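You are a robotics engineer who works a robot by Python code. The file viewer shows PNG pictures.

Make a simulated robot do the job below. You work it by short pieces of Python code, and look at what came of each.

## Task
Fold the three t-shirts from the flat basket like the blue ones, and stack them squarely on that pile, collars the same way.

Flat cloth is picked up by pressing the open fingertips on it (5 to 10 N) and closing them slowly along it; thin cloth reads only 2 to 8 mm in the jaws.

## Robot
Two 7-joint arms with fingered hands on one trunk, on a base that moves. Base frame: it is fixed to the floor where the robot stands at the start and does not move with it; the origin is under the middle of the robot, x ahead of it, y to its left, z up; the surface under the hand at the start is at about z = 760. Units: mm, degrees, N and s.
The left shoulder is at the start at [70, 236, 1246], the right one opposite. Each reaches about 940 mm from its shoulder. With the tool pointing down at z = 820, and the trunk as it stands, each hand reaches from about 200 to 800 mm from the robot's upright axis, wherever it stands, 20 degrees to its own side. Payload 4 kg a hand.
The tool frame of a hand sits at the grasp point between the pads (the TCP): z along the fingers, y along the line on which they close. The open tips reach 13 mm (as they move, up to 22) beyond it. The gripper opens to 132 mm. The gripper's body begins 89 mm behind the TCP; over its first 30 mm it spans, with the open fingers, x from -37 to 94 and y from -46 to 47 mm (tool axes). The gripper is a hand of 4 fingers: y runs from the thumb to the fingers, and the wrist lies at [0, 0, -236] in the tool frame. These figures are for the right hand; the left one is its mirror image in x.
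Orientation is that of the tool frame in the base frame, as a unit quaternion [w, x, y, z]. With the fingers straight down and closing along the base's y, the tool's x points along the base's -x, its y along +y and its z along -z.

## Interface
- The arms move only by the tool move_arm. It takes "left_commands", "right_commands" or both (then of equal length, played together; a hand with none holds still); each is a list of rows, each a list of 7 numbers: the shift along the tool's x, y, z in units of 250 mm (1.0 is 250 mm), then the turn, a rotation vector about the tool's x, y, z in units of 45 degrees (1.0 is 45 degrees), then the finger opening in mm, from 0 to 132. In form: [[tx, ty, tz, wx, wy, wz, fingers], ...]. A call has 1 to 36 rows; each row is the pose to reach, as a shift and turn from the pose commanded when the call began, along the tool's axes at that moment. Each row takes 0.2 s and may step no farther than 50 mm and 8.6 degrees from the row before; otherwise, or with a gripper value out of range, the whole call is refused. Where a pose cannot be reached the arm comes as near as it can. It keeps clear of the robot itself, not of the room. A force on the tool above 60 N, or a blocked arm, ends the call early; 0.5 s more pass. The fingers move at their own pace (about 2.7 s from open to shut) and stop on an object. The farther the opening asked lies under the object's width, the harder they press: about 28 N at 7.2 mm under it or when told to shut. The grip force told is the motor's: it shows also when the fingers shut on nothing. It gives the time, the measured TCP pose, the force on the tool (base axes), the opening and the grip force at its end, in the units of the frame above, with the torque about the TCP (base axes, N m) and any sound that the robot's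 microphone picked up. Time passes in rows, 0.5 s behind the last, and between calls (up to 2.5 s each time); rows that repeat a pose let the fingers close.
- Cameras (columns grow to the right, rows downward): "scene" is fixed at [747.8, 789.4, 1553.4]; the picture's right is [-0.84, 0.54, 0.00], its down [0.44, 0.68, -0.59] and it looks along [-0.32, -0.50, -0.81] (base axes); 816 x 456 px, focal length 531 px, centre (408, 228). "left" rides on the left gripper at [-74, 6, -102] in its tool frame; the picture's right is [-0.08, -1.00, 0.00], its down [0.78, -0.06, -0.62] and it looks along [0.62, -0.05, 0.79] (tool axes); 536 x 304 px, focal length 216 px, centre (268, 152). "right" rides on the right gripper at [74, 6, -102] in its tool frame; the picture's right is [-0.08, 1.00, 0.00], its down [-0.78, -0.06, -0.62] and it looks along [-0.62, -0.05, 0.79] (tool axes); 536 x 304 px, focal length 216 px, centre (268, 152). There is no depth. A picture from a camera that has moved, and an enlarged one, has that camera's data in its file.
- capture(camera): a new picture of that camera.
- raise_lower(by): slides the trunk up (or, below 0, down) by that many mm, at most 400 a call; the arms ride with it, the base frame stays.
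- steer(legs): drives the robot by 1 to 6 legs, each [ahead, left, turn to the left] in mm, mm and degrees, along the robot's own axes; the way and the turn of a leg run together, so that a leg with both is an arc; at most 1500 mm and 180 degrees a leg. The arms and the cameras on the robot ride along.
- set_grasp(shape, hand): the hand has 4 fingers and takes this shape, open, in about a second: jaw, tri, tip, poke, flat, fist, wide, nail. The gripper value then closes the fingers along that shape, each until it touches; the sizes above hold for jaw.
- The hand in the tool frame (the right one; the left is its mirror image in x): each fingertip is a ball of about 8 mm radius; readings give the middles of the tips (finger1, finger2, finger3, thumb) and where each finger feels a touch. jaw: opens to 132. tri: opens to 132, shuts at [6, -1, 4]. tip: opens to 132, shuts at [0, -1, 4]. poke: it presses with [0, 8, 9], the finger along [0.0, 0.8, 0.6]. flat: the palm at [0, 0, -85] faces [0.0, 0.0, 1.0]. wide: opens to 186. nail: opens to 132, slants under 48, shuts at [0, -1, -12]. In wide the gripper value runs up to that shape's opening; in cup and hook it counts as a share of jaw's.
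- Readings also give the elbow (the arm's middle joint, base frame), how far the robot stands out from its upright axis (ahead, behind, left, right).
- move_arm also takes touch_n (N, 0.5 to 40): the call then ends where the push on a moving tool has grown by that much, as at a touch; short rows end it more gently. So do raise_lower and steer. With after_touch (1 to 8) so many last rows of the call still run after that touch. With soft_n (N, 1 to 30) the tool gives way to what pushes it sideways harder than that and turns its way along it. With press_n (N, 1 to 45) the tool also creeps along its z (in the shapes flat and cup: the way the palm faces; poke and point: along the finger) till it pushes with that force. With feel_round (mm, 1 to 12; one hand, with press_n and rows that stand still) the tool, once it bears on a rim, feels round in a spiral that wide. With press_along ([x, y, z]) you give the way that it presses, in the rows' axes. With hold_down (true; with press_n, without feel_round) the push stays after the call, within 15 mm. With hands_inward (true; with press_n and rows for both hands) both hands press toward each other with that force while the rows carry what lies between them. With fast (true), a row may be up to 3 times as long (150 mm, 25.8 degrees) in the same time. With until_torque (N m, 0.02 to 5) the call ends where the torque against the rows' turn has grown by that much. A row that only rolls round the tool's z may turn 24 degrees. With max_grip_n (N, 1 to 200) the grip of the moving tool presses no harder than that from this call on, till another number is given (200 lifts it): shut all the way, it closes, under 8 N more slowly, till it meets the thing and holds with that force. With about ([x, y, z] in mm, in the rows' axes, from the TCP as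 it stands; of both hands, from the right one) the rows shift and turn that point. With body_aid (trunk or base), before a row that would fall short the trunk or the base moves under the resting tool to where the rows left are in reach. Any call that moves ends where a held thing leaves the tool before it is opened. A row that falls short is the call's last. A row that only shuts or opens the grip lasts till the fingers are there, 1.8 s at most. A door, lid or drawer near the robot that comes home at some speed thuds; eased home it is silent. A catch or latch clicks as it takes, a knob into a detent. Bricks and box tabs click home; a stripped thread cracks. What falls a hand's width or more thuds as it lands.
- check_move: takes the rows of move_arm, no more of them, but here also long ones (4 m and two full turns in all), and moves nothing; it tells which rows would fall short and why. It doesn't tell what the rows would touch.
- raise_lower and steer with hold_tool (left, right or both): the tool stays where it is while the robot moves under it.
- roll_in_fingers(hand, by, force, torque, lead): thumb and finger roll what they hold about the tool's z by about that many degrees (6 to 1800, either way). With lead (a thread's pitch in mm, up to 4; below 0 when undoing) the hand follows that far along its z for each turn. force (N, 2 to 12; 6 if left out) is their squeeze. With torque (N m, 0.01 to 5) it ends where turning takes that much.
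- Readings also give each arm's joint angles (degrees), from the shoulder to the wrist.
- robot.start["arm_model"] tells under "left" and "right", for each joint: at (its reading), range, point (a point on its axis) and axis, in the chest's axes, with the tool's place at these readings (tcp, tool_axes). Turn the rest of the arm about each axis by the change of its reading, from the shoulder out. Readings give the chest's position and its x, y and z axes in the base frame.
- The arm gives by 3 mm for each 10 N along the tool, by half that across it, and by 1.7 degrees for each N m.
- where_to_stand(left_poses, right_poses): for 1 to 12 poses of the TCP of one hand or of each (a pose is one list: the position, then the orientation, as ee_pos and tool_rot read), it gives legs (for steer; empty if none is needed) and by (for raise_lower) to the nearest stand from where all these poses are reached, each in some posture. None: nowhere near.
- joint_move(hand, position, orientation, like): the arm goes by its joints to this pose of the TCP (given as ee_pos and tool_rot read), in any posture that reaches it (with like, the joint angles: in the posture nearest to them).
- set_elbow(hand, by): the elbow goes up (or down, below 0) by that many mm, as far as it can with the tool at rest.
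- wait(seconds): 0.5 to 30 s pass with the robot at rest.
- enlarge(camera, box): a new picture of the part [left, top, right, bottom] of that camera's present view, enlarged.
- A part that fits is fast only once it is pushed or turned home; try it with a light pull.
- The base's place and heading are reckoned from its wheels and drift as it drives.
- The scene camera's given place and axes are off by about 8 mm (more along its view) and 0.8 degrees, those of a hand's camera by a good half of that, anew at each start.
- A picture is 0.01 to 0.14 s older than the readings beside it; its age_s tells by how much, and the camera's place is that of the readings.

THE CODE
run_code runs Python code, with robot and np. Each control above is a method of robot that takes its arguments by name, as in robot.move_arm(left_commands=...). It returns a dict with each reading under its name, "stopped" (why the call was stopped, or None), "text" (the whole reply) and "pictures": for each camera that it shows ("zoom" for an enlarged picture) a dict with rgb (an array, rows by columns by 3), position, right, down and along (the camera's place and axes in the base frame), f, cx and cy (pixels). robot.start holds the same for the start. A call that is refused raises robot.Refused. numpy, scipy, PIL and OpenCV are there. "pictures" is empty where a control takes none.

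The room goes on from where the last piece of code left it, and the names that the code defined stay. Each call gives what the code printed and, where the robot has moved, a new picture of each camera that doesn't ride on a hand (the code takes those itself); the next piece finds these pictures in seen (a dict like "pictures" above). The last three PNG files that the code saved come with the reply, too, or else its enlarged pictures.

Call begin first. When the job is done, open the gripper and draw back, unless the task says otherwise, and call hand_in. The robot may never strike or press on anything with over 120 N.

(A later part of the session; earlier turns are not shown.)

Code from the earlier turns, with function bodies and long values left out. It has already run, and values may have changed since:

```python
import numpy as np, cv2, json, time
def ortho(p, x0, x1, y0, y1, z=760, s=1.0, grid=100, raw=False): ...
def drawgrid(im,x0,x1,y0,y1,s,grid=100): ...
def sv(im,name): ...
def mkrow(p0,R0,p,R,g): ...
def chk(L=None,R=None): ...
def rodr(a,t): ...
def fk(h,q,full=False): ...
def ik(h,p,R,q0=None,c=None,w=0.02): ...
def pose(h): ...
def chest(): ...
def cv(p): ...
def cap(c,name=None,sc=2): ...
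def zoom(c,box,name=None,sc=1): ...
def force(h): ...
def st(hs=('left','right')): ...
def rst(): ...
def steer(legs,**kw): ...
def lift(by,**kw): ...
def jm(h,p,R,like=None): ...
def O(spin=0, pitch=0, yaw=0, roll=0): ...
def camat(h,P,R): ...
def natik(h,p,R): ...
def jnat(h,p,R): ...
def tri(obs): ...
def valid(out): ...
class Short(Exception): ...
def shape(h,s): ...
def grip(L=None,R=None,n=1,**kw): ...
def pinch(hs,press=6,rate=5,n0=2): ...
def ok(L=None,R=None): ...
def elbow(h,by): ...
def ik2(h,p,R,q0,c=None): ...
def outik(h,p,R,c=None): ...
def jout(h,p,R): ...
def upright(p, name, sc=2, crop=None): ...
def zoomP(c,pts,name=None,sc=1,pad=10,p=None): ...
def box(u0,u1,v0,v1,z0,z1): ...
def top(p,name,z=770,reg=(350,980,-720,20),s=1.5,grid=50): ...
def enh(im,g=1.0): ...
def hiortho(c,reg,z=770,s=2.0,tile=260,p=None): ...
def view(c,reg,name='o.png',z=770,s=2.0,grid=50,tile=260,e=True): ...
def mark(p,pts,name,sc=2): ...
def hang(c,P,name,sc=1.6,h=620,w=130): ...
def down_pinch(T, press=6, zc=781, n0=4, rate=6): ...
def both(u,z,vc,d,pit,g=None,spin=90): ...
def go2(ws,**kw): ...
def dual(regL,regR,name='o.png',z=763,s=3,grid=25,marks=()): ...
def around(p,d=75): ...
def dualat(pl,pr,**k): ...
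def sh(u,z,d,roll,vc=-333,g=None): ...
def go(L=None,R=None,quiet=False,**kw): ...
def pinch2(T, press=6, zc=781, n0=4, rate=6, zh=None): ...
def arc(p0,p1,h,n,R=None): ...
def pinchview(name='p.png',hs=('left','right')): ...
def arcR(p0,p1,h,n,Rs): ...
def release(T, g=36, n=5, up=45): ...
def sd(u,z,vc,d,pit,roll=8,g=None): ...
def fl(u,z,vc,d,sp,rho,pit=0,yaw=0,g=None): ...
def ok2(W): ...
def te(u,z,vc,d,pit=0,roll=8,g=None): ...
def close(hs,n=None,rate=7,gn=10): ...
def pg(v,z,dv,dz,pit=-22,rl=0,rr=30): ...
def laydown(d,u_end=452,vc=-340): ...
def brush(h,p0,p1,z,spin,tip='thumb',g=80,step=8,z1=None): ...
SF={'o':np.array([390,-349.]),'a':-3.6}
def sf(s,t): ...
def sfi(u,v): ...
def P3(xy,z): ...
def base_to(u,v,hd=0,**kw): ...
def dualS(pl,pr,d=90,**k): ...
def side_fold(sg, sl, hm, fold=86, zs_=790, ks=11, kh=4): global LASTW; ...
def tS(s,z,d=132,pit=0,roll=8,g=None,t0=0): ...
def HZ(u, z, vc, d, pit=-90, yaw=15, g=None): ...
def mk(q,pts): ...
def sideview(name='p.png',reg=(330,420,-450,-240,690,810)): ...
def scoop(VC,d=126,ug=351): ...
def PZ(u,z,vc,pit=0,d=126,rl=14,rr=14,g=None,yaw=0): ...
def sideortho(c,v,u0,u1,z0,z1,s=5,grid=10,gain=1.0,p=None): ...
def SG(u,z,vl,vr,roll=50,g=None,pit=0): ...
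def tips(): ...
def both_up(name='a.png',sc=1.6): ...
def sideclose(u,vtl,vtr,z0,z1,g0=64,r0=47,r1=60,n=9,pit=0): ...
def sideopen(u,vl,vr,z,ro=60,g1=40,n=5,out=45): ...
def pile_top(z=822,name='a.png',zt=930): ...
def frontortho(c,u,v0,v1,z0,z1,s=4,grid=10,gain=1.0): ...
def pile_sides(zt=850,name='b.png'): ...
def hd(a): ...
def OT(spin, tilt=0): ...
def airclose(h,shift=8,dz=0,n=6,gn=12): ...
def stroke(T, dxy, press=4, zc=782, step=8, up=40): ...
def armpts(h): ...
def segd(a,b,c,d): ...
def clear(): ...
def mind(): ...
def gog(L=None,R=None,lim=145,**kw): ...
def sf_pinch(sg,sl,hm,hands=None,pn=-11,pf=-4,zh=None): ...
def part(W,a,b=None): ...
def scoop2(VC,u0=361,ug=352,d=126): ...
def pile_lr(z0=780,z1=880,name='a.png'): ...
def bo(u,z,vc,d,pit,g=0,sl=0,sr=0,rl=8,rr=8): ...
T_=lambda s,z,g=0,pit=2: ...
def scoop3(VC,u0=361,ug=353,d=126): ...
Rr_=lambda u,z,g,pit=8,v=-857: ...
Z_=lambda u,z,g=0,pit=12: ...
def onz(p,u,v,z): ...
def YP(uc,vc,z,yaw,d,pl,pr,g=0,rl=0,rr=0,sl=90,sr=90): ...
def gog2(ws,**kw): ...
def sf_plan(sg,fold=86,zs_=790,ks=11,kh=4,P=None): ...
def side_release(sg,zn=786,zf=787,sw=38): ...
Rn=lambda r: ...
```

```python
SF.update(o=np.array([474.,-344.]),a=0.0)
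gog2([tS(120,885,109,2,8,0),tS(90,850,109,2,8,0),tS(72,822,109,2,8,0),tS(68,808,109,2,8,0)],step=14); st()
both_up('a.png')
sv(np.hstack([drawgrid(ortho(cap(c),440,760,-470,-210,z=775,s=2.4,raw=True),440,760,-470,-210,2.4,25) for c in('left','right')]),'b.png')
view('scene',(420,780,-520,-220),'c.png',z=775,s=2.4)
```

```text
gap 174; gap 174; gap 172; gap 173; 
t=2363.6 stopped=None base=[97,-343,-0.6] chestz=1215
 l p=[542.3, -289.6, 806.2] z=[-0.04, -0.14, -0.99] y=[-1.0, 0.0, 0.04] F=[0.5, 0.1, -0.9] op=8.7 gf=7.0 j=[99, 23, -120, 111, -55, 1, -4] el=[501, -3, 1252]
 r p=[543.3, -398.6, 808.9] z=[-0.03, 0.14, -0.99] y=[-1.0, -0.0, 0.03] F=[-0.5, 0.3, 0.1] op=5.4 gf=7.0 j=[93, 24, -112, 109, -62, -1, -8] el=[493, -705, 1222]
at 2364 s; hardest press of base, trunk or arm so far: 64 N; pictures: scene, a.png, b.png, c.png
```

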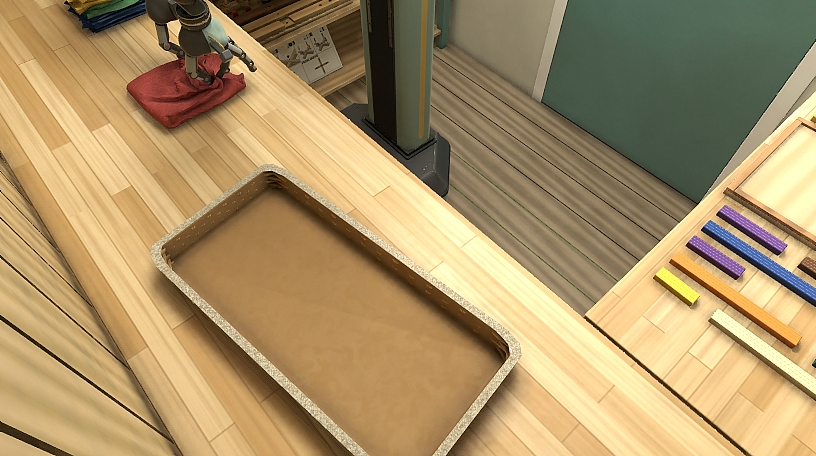

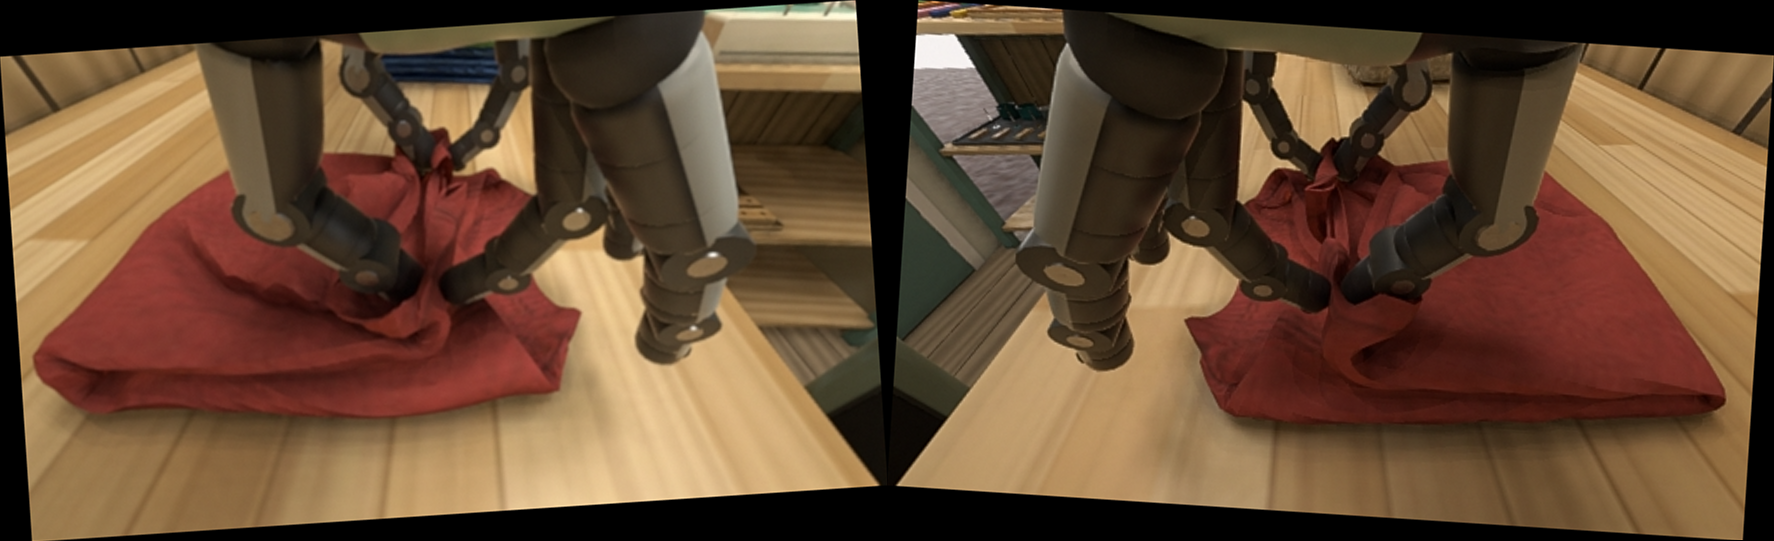

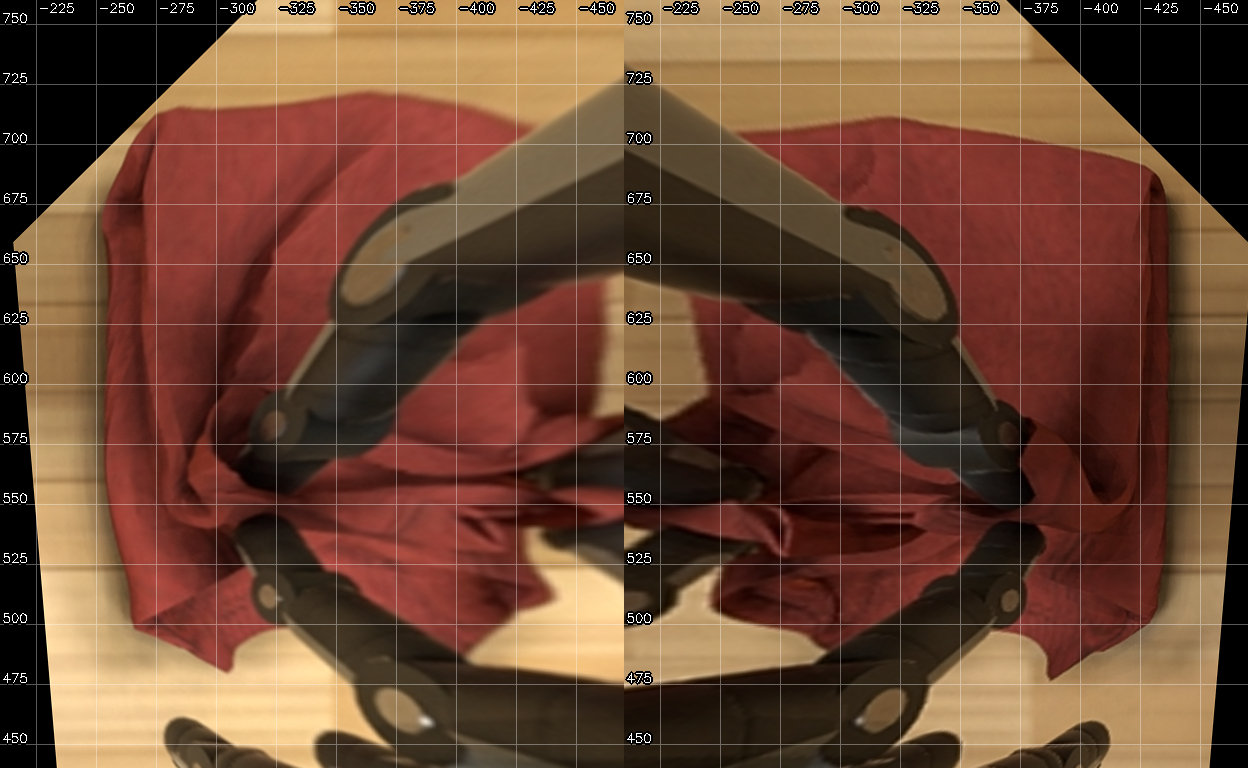

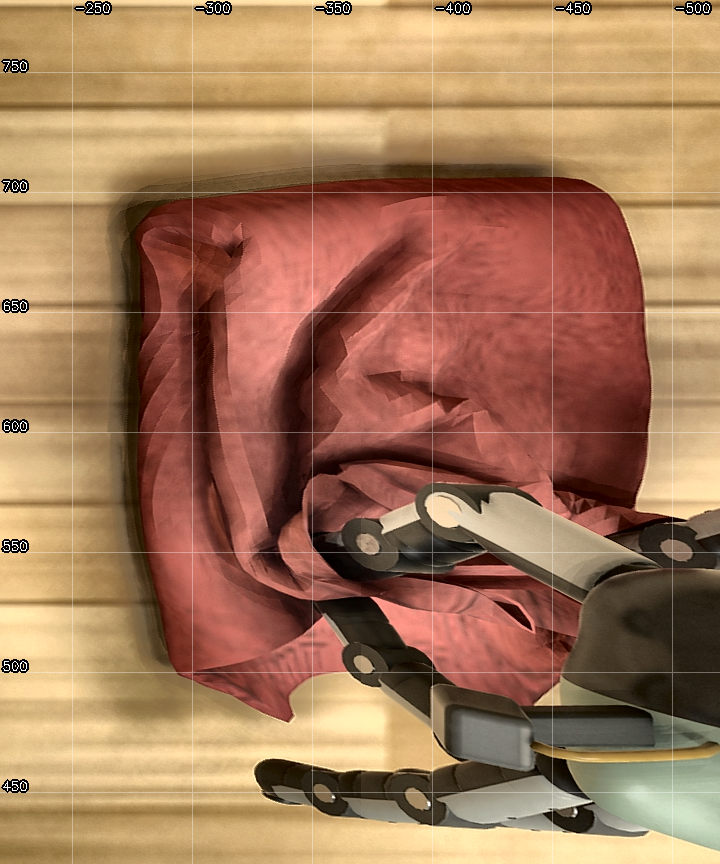

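```python
gog2([tS(66,806,120,2,8,0,t0=5)],step=6); print(np.round(force('left'),1),np.round(force('right'),1))
ks=[(64,804,10),(59,803,20),(53,802,28),(46,801,34),(38,800,36),(26,799,36),(14,798,36),(2,798,36),(-6,802,36),(-10,830,36),(-10,870,36)]
go2([tS(s,z,120,2,8,g,t0=5) for s,z,g in ks],check=False,step=15); st()
gog2([(([580,-170,860],O(90,0,0,roll=-22),132),([580,-520,860],O(90,0,0,roll=22),132))],step=40)
both_up('a.png')
view('scene',(420,780,-520,-220),'c.png',z=780,s=2.4)
```

```text
gap 182; 
[-0.4 -1.7  0.6] [-0.4  2.   0. ]
t=2367.9 stopped=None base=[97,-343,-0.6] chestz=1216
 l p=[465.6, -278.9, 869.5] z=[-0.03, -0.14, -0.99] y=[-1.0, -0.0, 0.03] F=[-0.6, -0.7, 0.4] op=36.1 gf=0.1 j=[106, 28, -115, 130, -60, 0, 10] el=[484, 26, 1289]
 r p=[465.4, -397.4, 871.8] z=[-0.03, 0.14, -0.99] y=[-1.0, -0.0, 0.03] F=[-0.6, 0.1, 0.3] op=36.1 gf=0.1 j=[100, 27, -108, 128, -66, 0, 9] el=[484, -715, 1262]
gap 492;
at 2370 s; hardest press of base, trunk or arm so far: 64 N; pictures: scene, a.png, c.png
```

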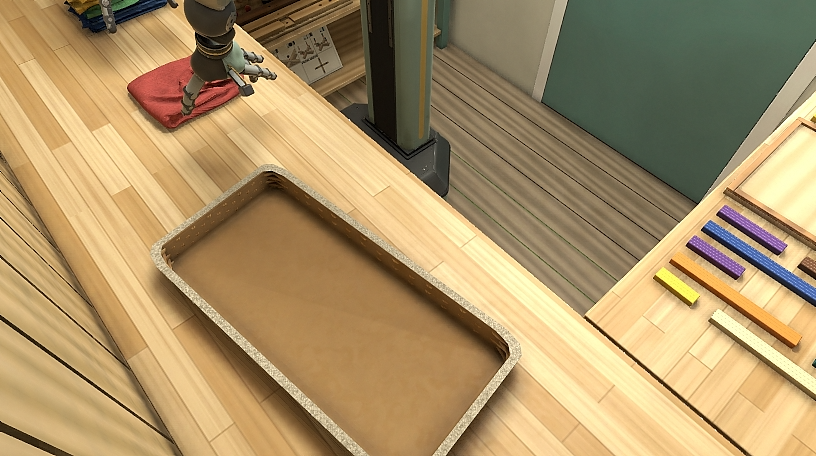

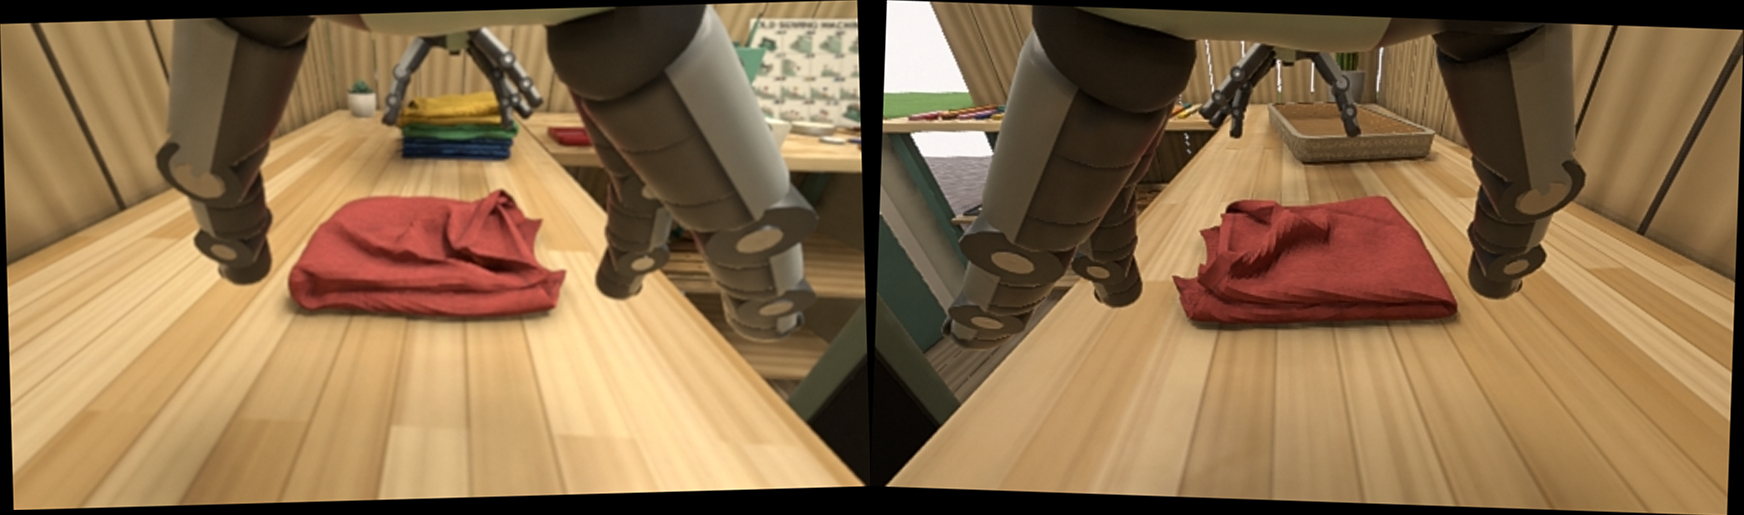

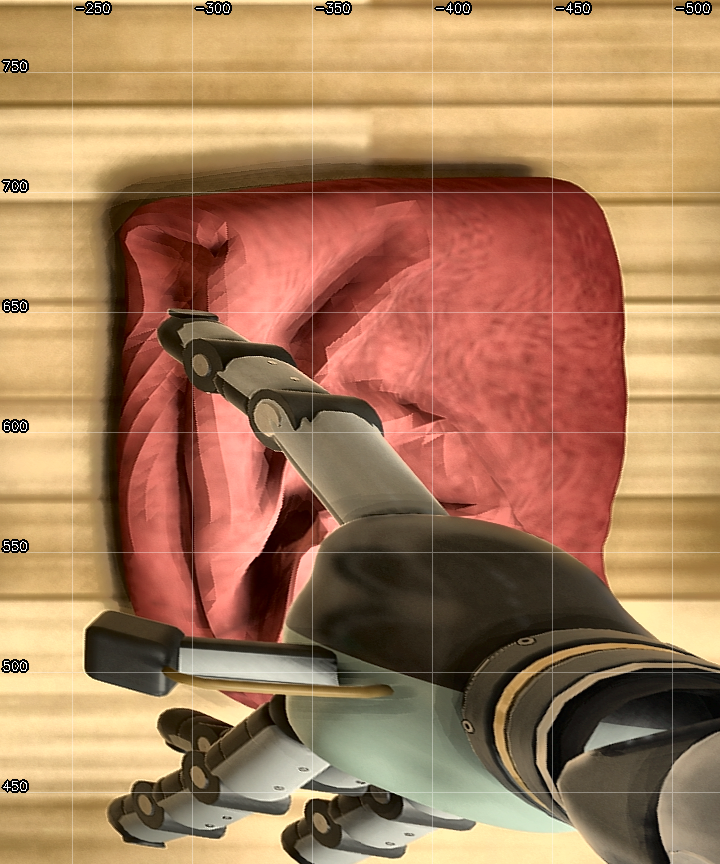

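```python
gog(L=[([560,-80,930],O(90,0,0,roll=-10),60)],R=[([540,-420,910],O(45,0),100),([520,-340,890],O(0,0),132)][1:],step=40); st()
view('right',(440,740,-480,-210),'a.png',z=790,s=3,grid=25,e=False)
view('scene',(420,780,-520,-220),'c.png',z=780,s=2.4)
sv(upright(zoomP('right',box(470,700,-440,-250,760,820),pad=3),None,1.8)['rgb'],'b.png')
```

```text
gap 296; 
t=2372.9 stopped=None base=[97,-343,-0.6] chestz=1212
 l p=[560.4, -78.3, 928.8] z=[0.0, -0.18, -0.98] y=[-1.0, -0.0, -0.0] F=[-0.8, -0.4, -0.3] op=60.3 gf=0.0 j=[120, 59, -123, 120, -68, 14, -30] el=[356, 173, 1300]
 r p=[520.3, -341.1, 890.5] z=[-0.0, 0.0, -1.0] y=[0.0, 1.0, 0.0] F=[0.7, 0.3, -0.2] op=131.6 gf=0.1 j=[105, 10, -108, 110, -70, 9, 100] el=[504, -610, 1294]
at 2373 s; hardest press of base, trunk or arm so far: 64 N; pictures: scene, a.png, c.png, b.png
```

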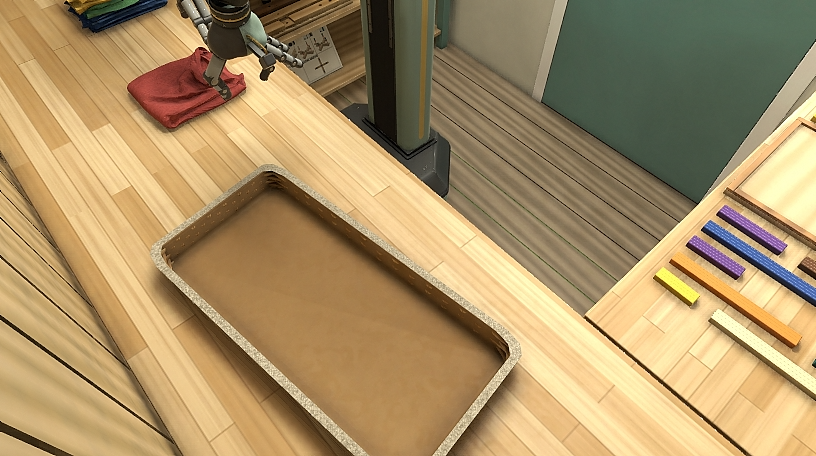

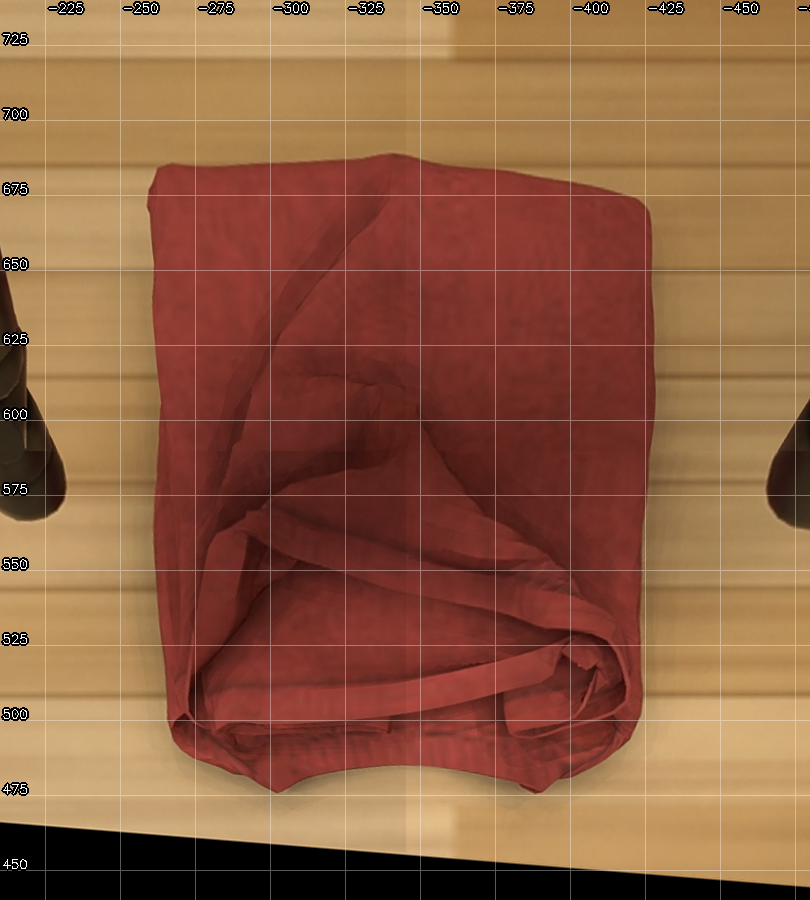

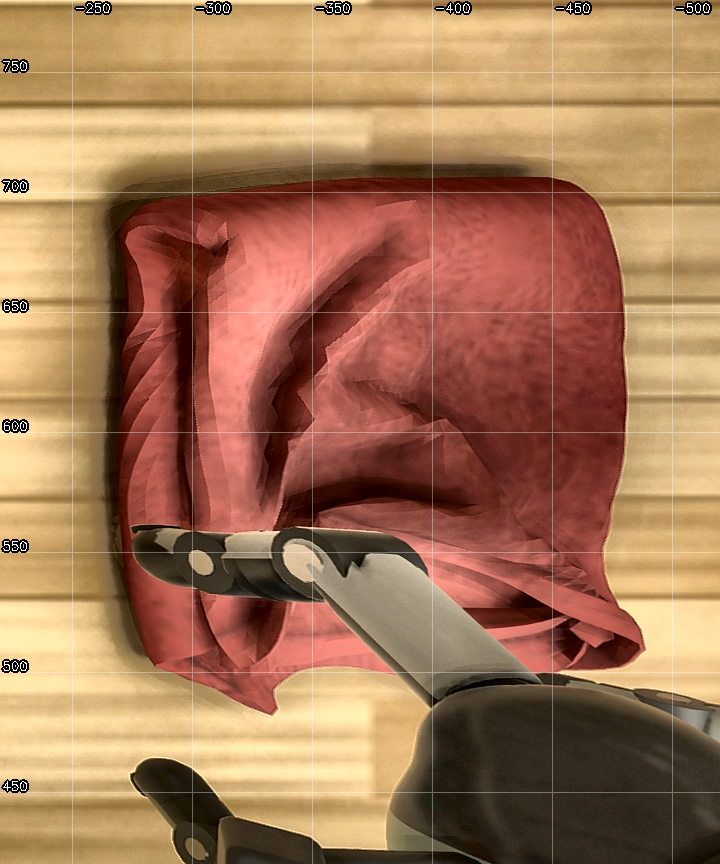

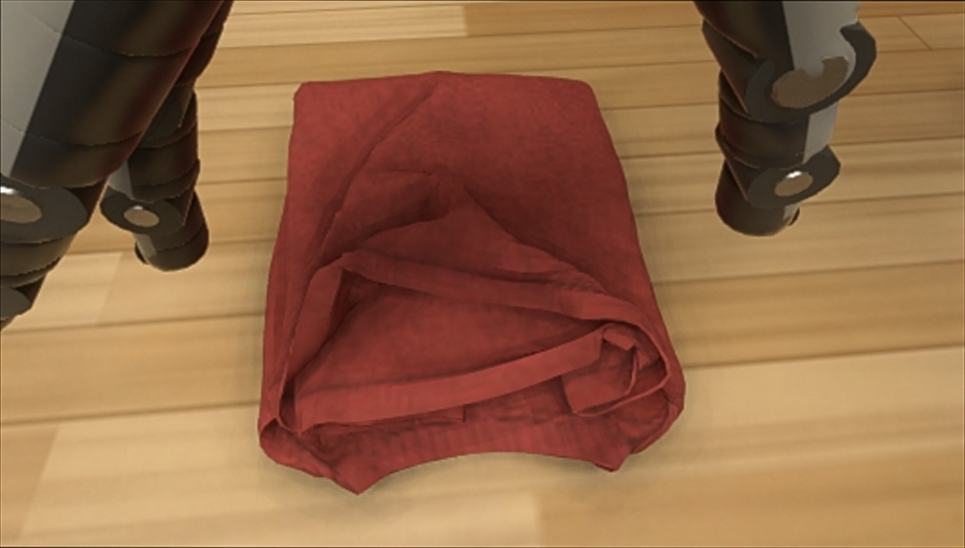

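```python
Z1=zoomP('right',box(490,600,-430,-260,770,820),pad=3)
gog(R=[([520,-410,880],O(0,0,0,roll=10),132)],step=40)
Z2=zoomP('right',box(490,600,-430,-260,770,820),pad=3)
im=np.hstack([Z1['rgb'],Z2['rgb']]).astype(np.uint8)
sv(cv2.resize(np.clip(im*1.5,0,255).astype(np.uint8),None,fx=1.6,fy=1.6),'a.png')
```

```text
gap 400;
at 2375 s; hardest press of base, trunk or arm so far: 64 N; pictures: scene, a.png
```

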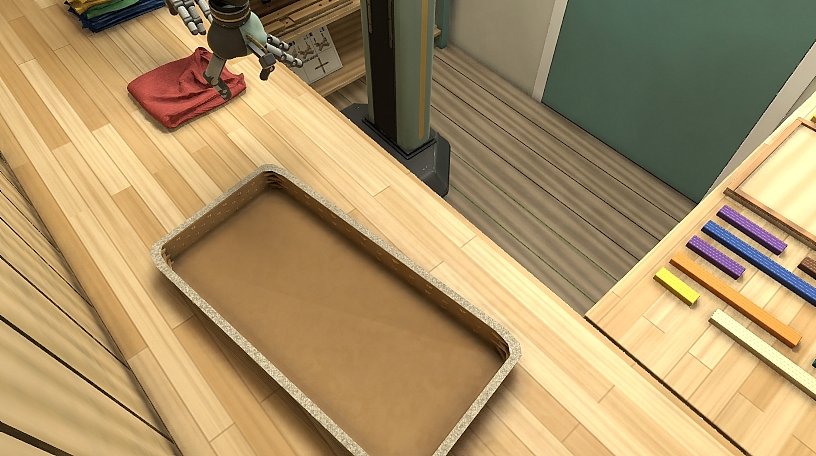

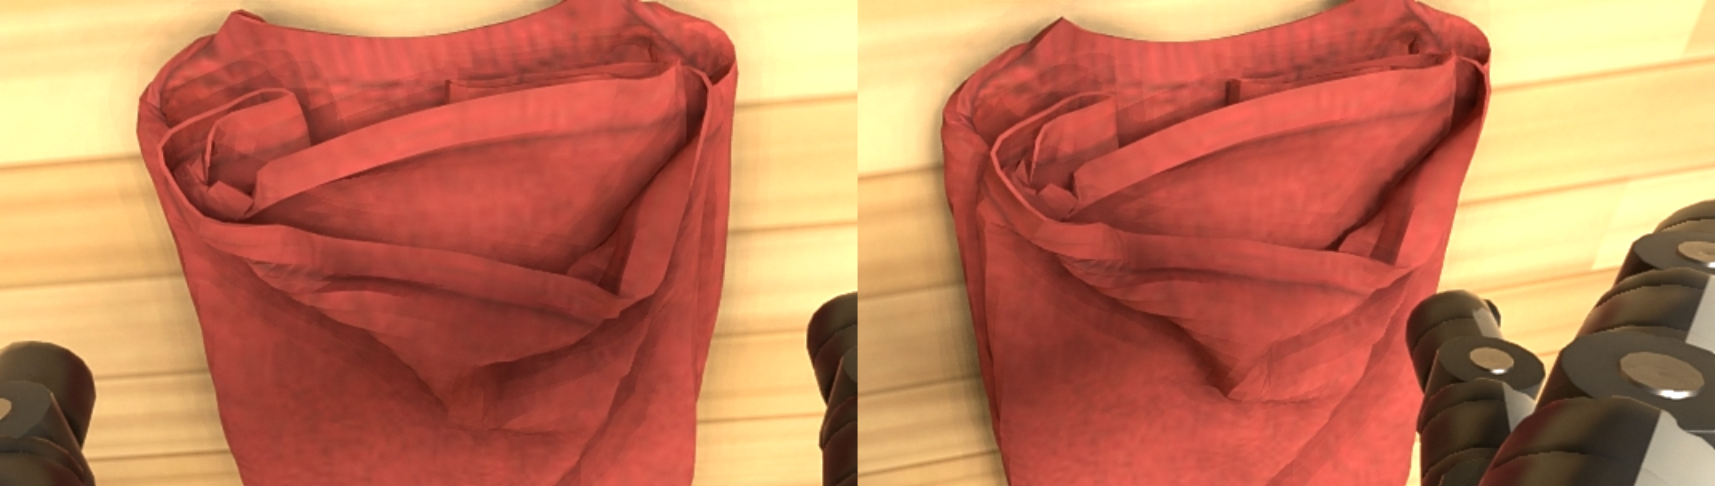

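```python
def t2(a,b): return tri([(Z1,a[0]/1.6,a[1]/1.6),(Z2,b[0]/1.6-536,b[1]/1.6)])
for n,a,b in [('outer kink',(632,300),(1412,270)),('outer right',(285,224),(1105,223)),('outer right end',(160,150),(992,150)),('inner right',(256,172),(1075,168)),('inner left',(678,62),(1453,58)),('tent',(447,408),(1230,398)),('flapR',(291,90),(1113,96)),('flapL',(448,82),(1228,80))]:
    X,e=t2(a,b); print(n,np.round(X),e)
```

```text
outer kink [ 557. -291.  800.] [[0.0, -0.6], [0.0, 0.5]]
outer right [ 530. -390.  790.] [[-0.0, -0.6], [0.1, 0.5]]
outer right end [ 506. -420.  788.] [[-0.6, -3.1], [0.5, 3.0]]
inner right [ 516. -396.  783.] [[-0.4, -2.8], [0.3, 2.7]]
inner left [ 499. -278.  778.] [[-0.0, 0.7], [0.1, -0.6]]
tent [ 599. -349.  796.] [[-0.2, 3.5], [-0.1, -3.3]]
flapR [ 498. -383.  778.] [[0.0, 0.0], [0.0, -0.0]]
flapL [ 504. -341.  756.] [[-0.1, -1.7], [0.0, 1.6]]
at 2375 s; hardest press of base, trunk or arm so far: 64 N; pictures: none, as the robot has not moved
```

```python
RL=O(85,0,0,roll=-8)
gog(L=[([560,-220,900],RL,32),([559,-299,840],RL,32),([559,-299,800],RL,32)],R=[([520,-500,900],O(40,0,0,roll=10),100),([530,-520,870],O(90,0,0,roll=22),132),([540,-520,860],O(90,0,0,roll=22),132)],step=30)
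pinchview('a.png')
airclose('left',shift=0,n=7,gn=15)
go(L=[([552,-298,808],RL,0)],step=6)
both_up('b.png')
```

```text
gap 351; gap 311; gap 301; 
left [ 560.1 -299.4  801.2] 7.5 [-0.8 -0.7 -0.5]
at 2384 s; hardest press of base, trunk or arm so far: 64 N; pictures: scene, a.png, b.png
```

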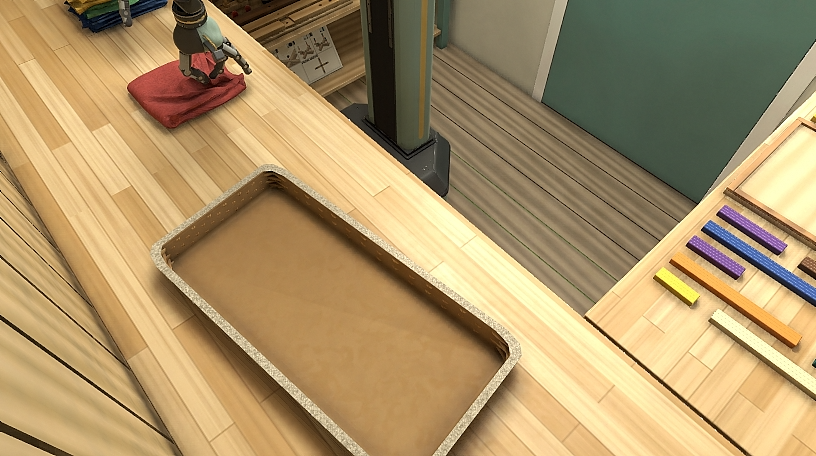

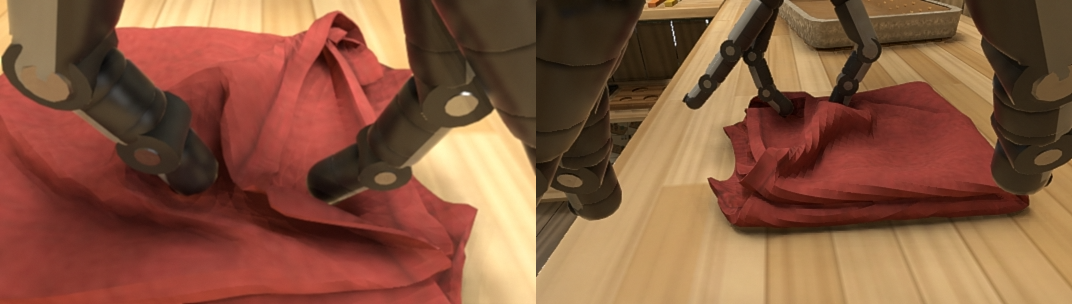

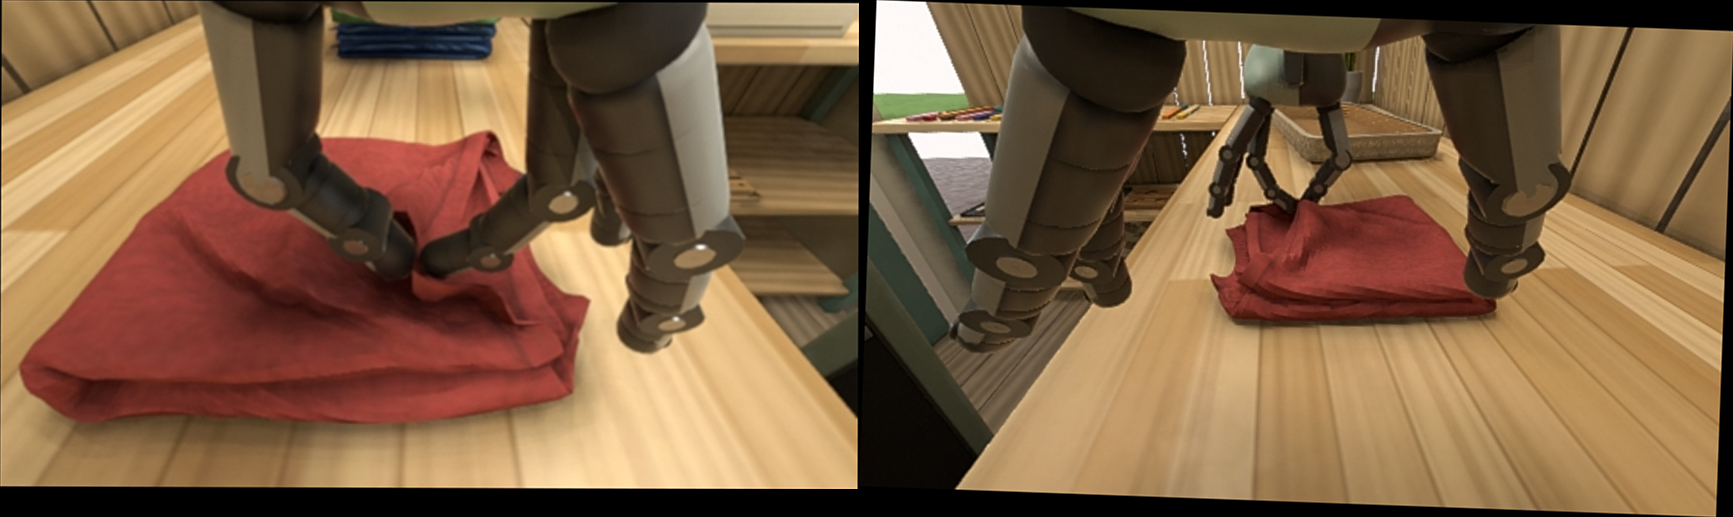

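```python
go(L=[([535,-294,808],RL,0),([518,-290,803],RL,0)],step=6); print(np.round(force('left'),1))
both_up('b.png')
view('scene',(420,780,-520,-220),'c.png',z=780,s=2.4)
```

```text
[-0.3 -0.8 -0.3]
at 2385 s; hardest press of base, trunk or arm so far: 64 N; pictures: scene, b.png, c.png
```

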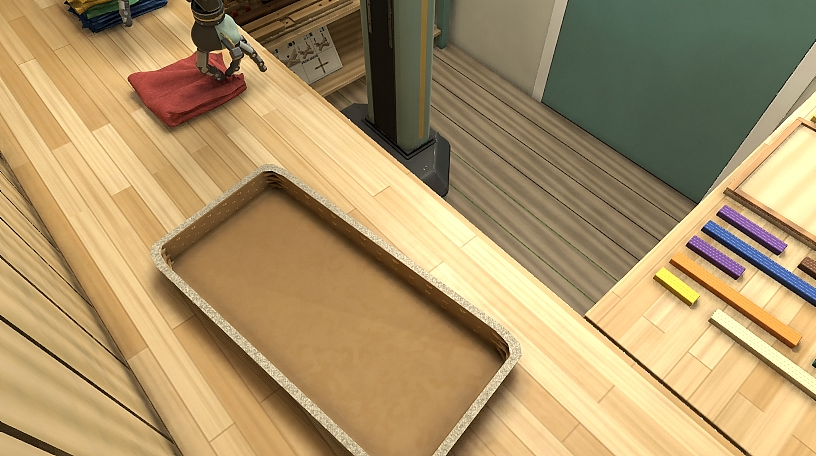

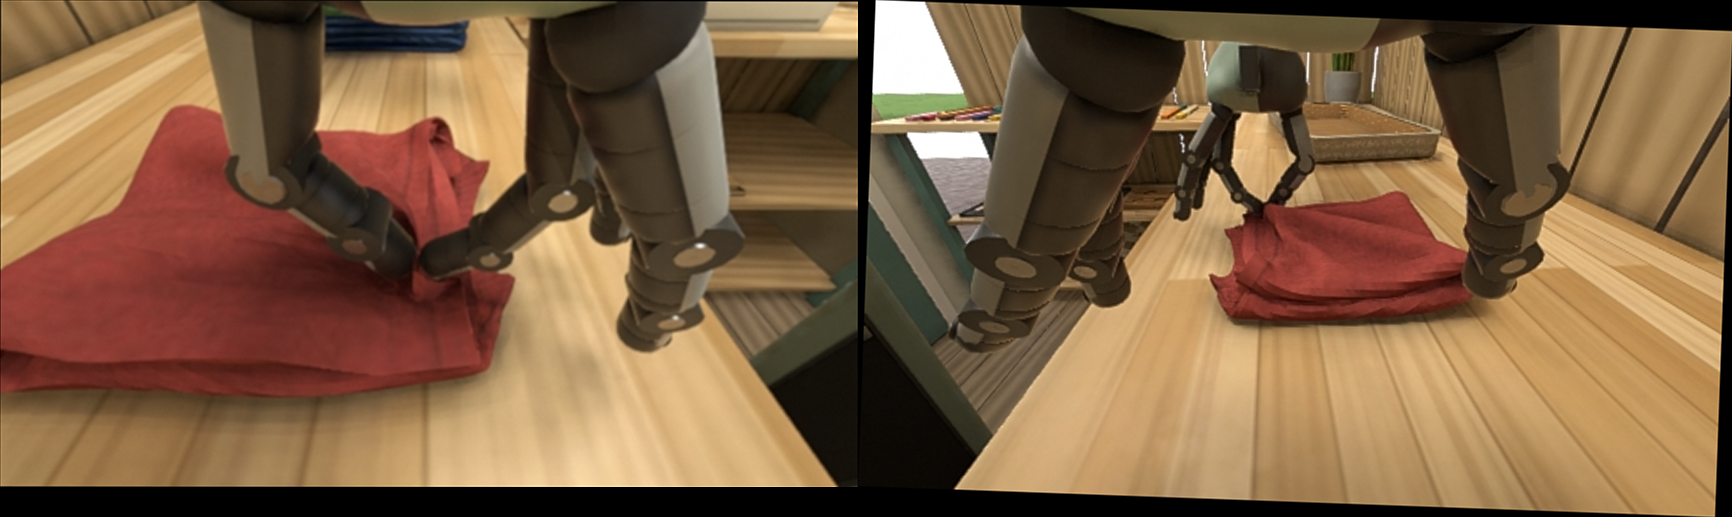

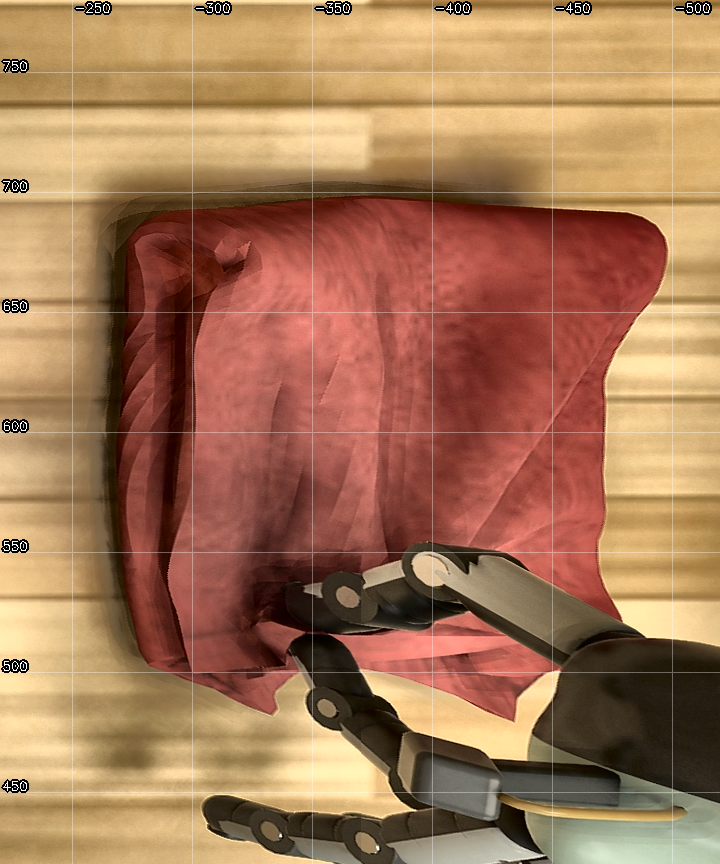

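```python
go(L=[([522,-302,801],RL,0),([524,-310,799],RL,0)],step=5)
ks=[(521,799,10),(516,798,20),(510,798,28),(502,797,32),(490,796,32),(478,796,32),(468,798,32),(464,830,32),(464,870,32)]
go(L=[([u,-310,z],RL,g) for u,z,g in ks],check=False,step=15)
gog(L=[([580,-170,860],O(90,0,0,roll=-22),132)],step=40)
both_up('b.png')
gog(L=[([560,-80,930],O(90,0,0,roll=-10),60)],R=[([520,-440,910],O(45,0),100),([520,-340,890],O(0,0),132)][1:],step=40)
view('right',(440,740,-480,-210),'a.png',z=785,s=3,grid=25,e=False)
```

```text
gap 494; 
gap 294;
at 2396 s; hardest press of base, trunk or arm so far: 64 N; pictures: scene, b.png, a.png
```

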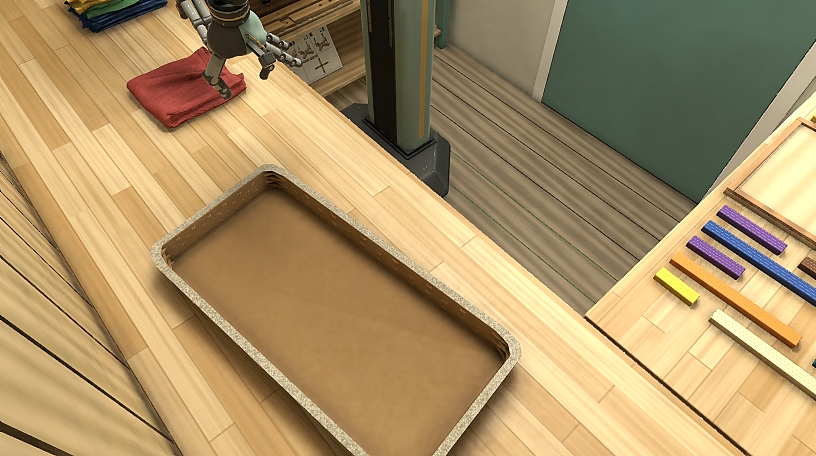

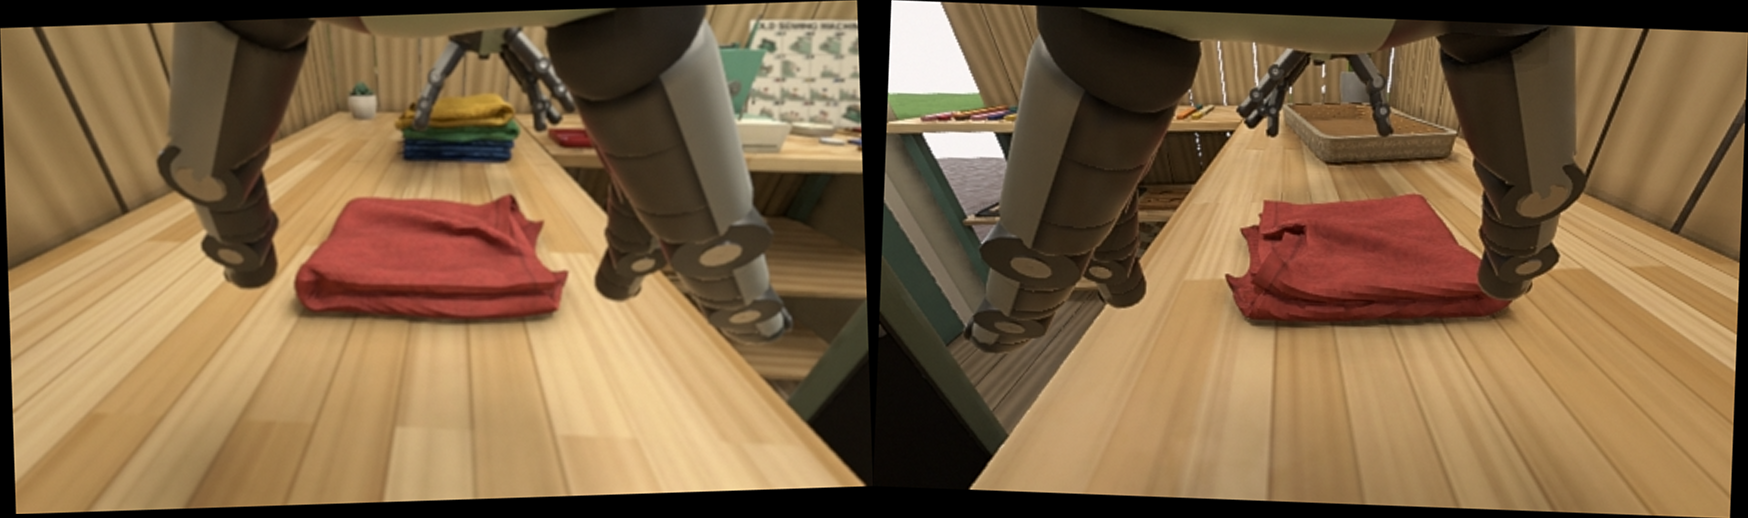

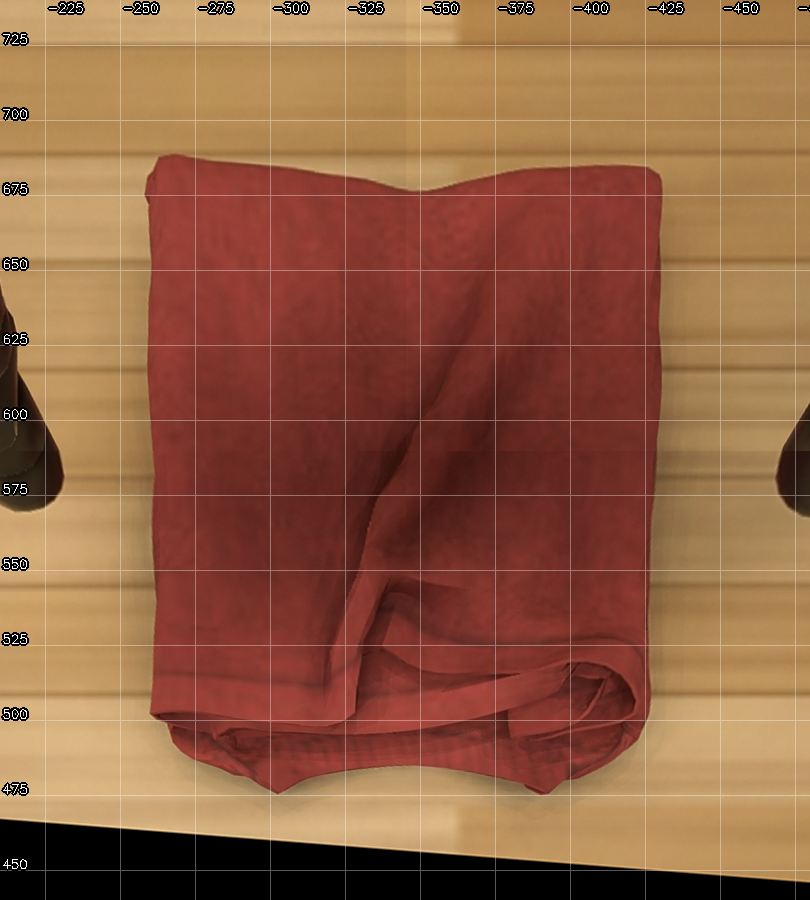

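```python
gog(R=[([540,-380,880],O(45,0),60),([530,-380,860],O(80,0),40)],step=40)
brush('right',(565,-372),(478,-390),797,80,tip='thumb',g=40,step=8)
gog(R=[([500,-360,880],O(40,0),100),([520,-340,890],O(0,0),132)],step=40)
view('right',(440,740,-480,-210),'a.png',z=785,s=3,grid=25,e=False)
```

```text
gap 331; gap 327; 
F [0.6 0.2 0.4]
gap 315; gap 291;
at 2407 s; hardest press of base, trunk or arm so far: 64 N; pictures: scene, a.png
```

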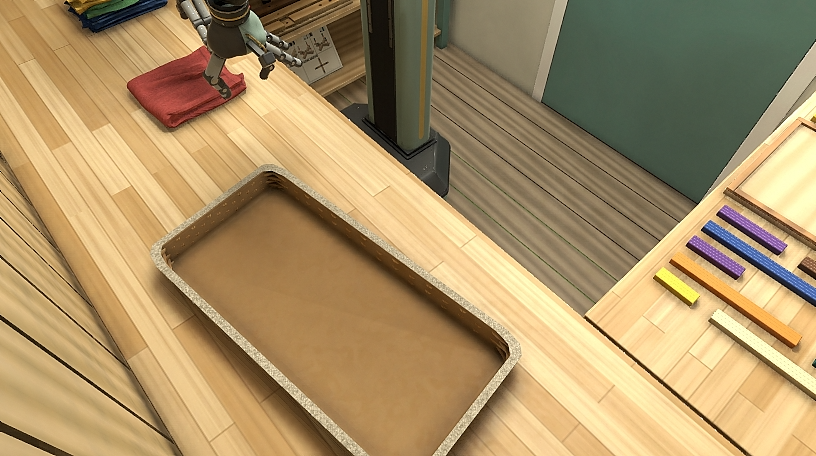

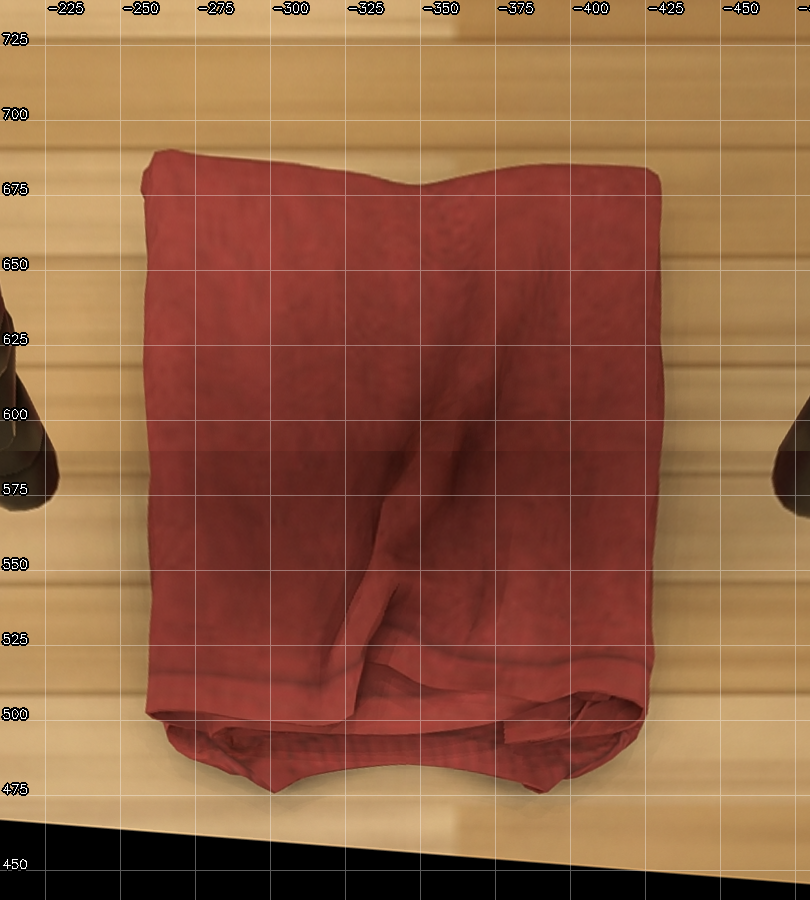

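```python
VC=-345
gog(L=[([600,-200,900],O(90,0,0,roll=-10),40),([608,VC+54,860],O(90,0,0,roll=-10),36)],R=[([580,-420,900],O(60,0,0,roll=5),50),([608,VC-54,860],O(90,0,0,roll=10),36)],step=45)
stroke({'left':([608,VC+54],O(90,0,0,roll=-10),36),'right':([608,VC-54],O(90,0,0,roll=10),36)},(-75,0),press=4,zc=794,up=0)
st()
sv(np.hstack([drawgrid(ortho(cap(c),360,660,-470,-210,z=778,s=2.6,raw=True),360,660,-470,-210,2.6,25) for c in('left','right')]),'b.png')
both_up('a.png')
```

```text
gap 278; gap 184; 
left [ 533.4 -294.8  783.1] [ 1.7 -0.1  3.1]
right [ 535.8 -396.2  782.3] [ 1.  -0.3  2.8]
t=2418.3 stopped=None base=[97,-343,-0.6] chestz=1216
 l p=[533.4, -294.8, 783.1] z=[-0.0, -0.17, -0.98] y=[-1.0, -0.0, 0.0] F=[1.7, -0.1, 3.1] op=37.2 gf=0.2 j=[93, 25, -118, 112, -54, -6, -6] el=[499, 8, 1219]
 r p=[535.8, -396.2, 782.3] z=[0.0, 0.18, -0.98] y=[-1.0, -0.0, -0.0] F=[1.0, -0.3, 2.8] op=35.3 gf=0.1 j=[99, 21, -126, 112, -46, -3, -4] el=[499, -683, 1250]
at 2418 s; hardest press of base, trunk or arm so far: 64 N; pictures: scene, b.png, a.png
```

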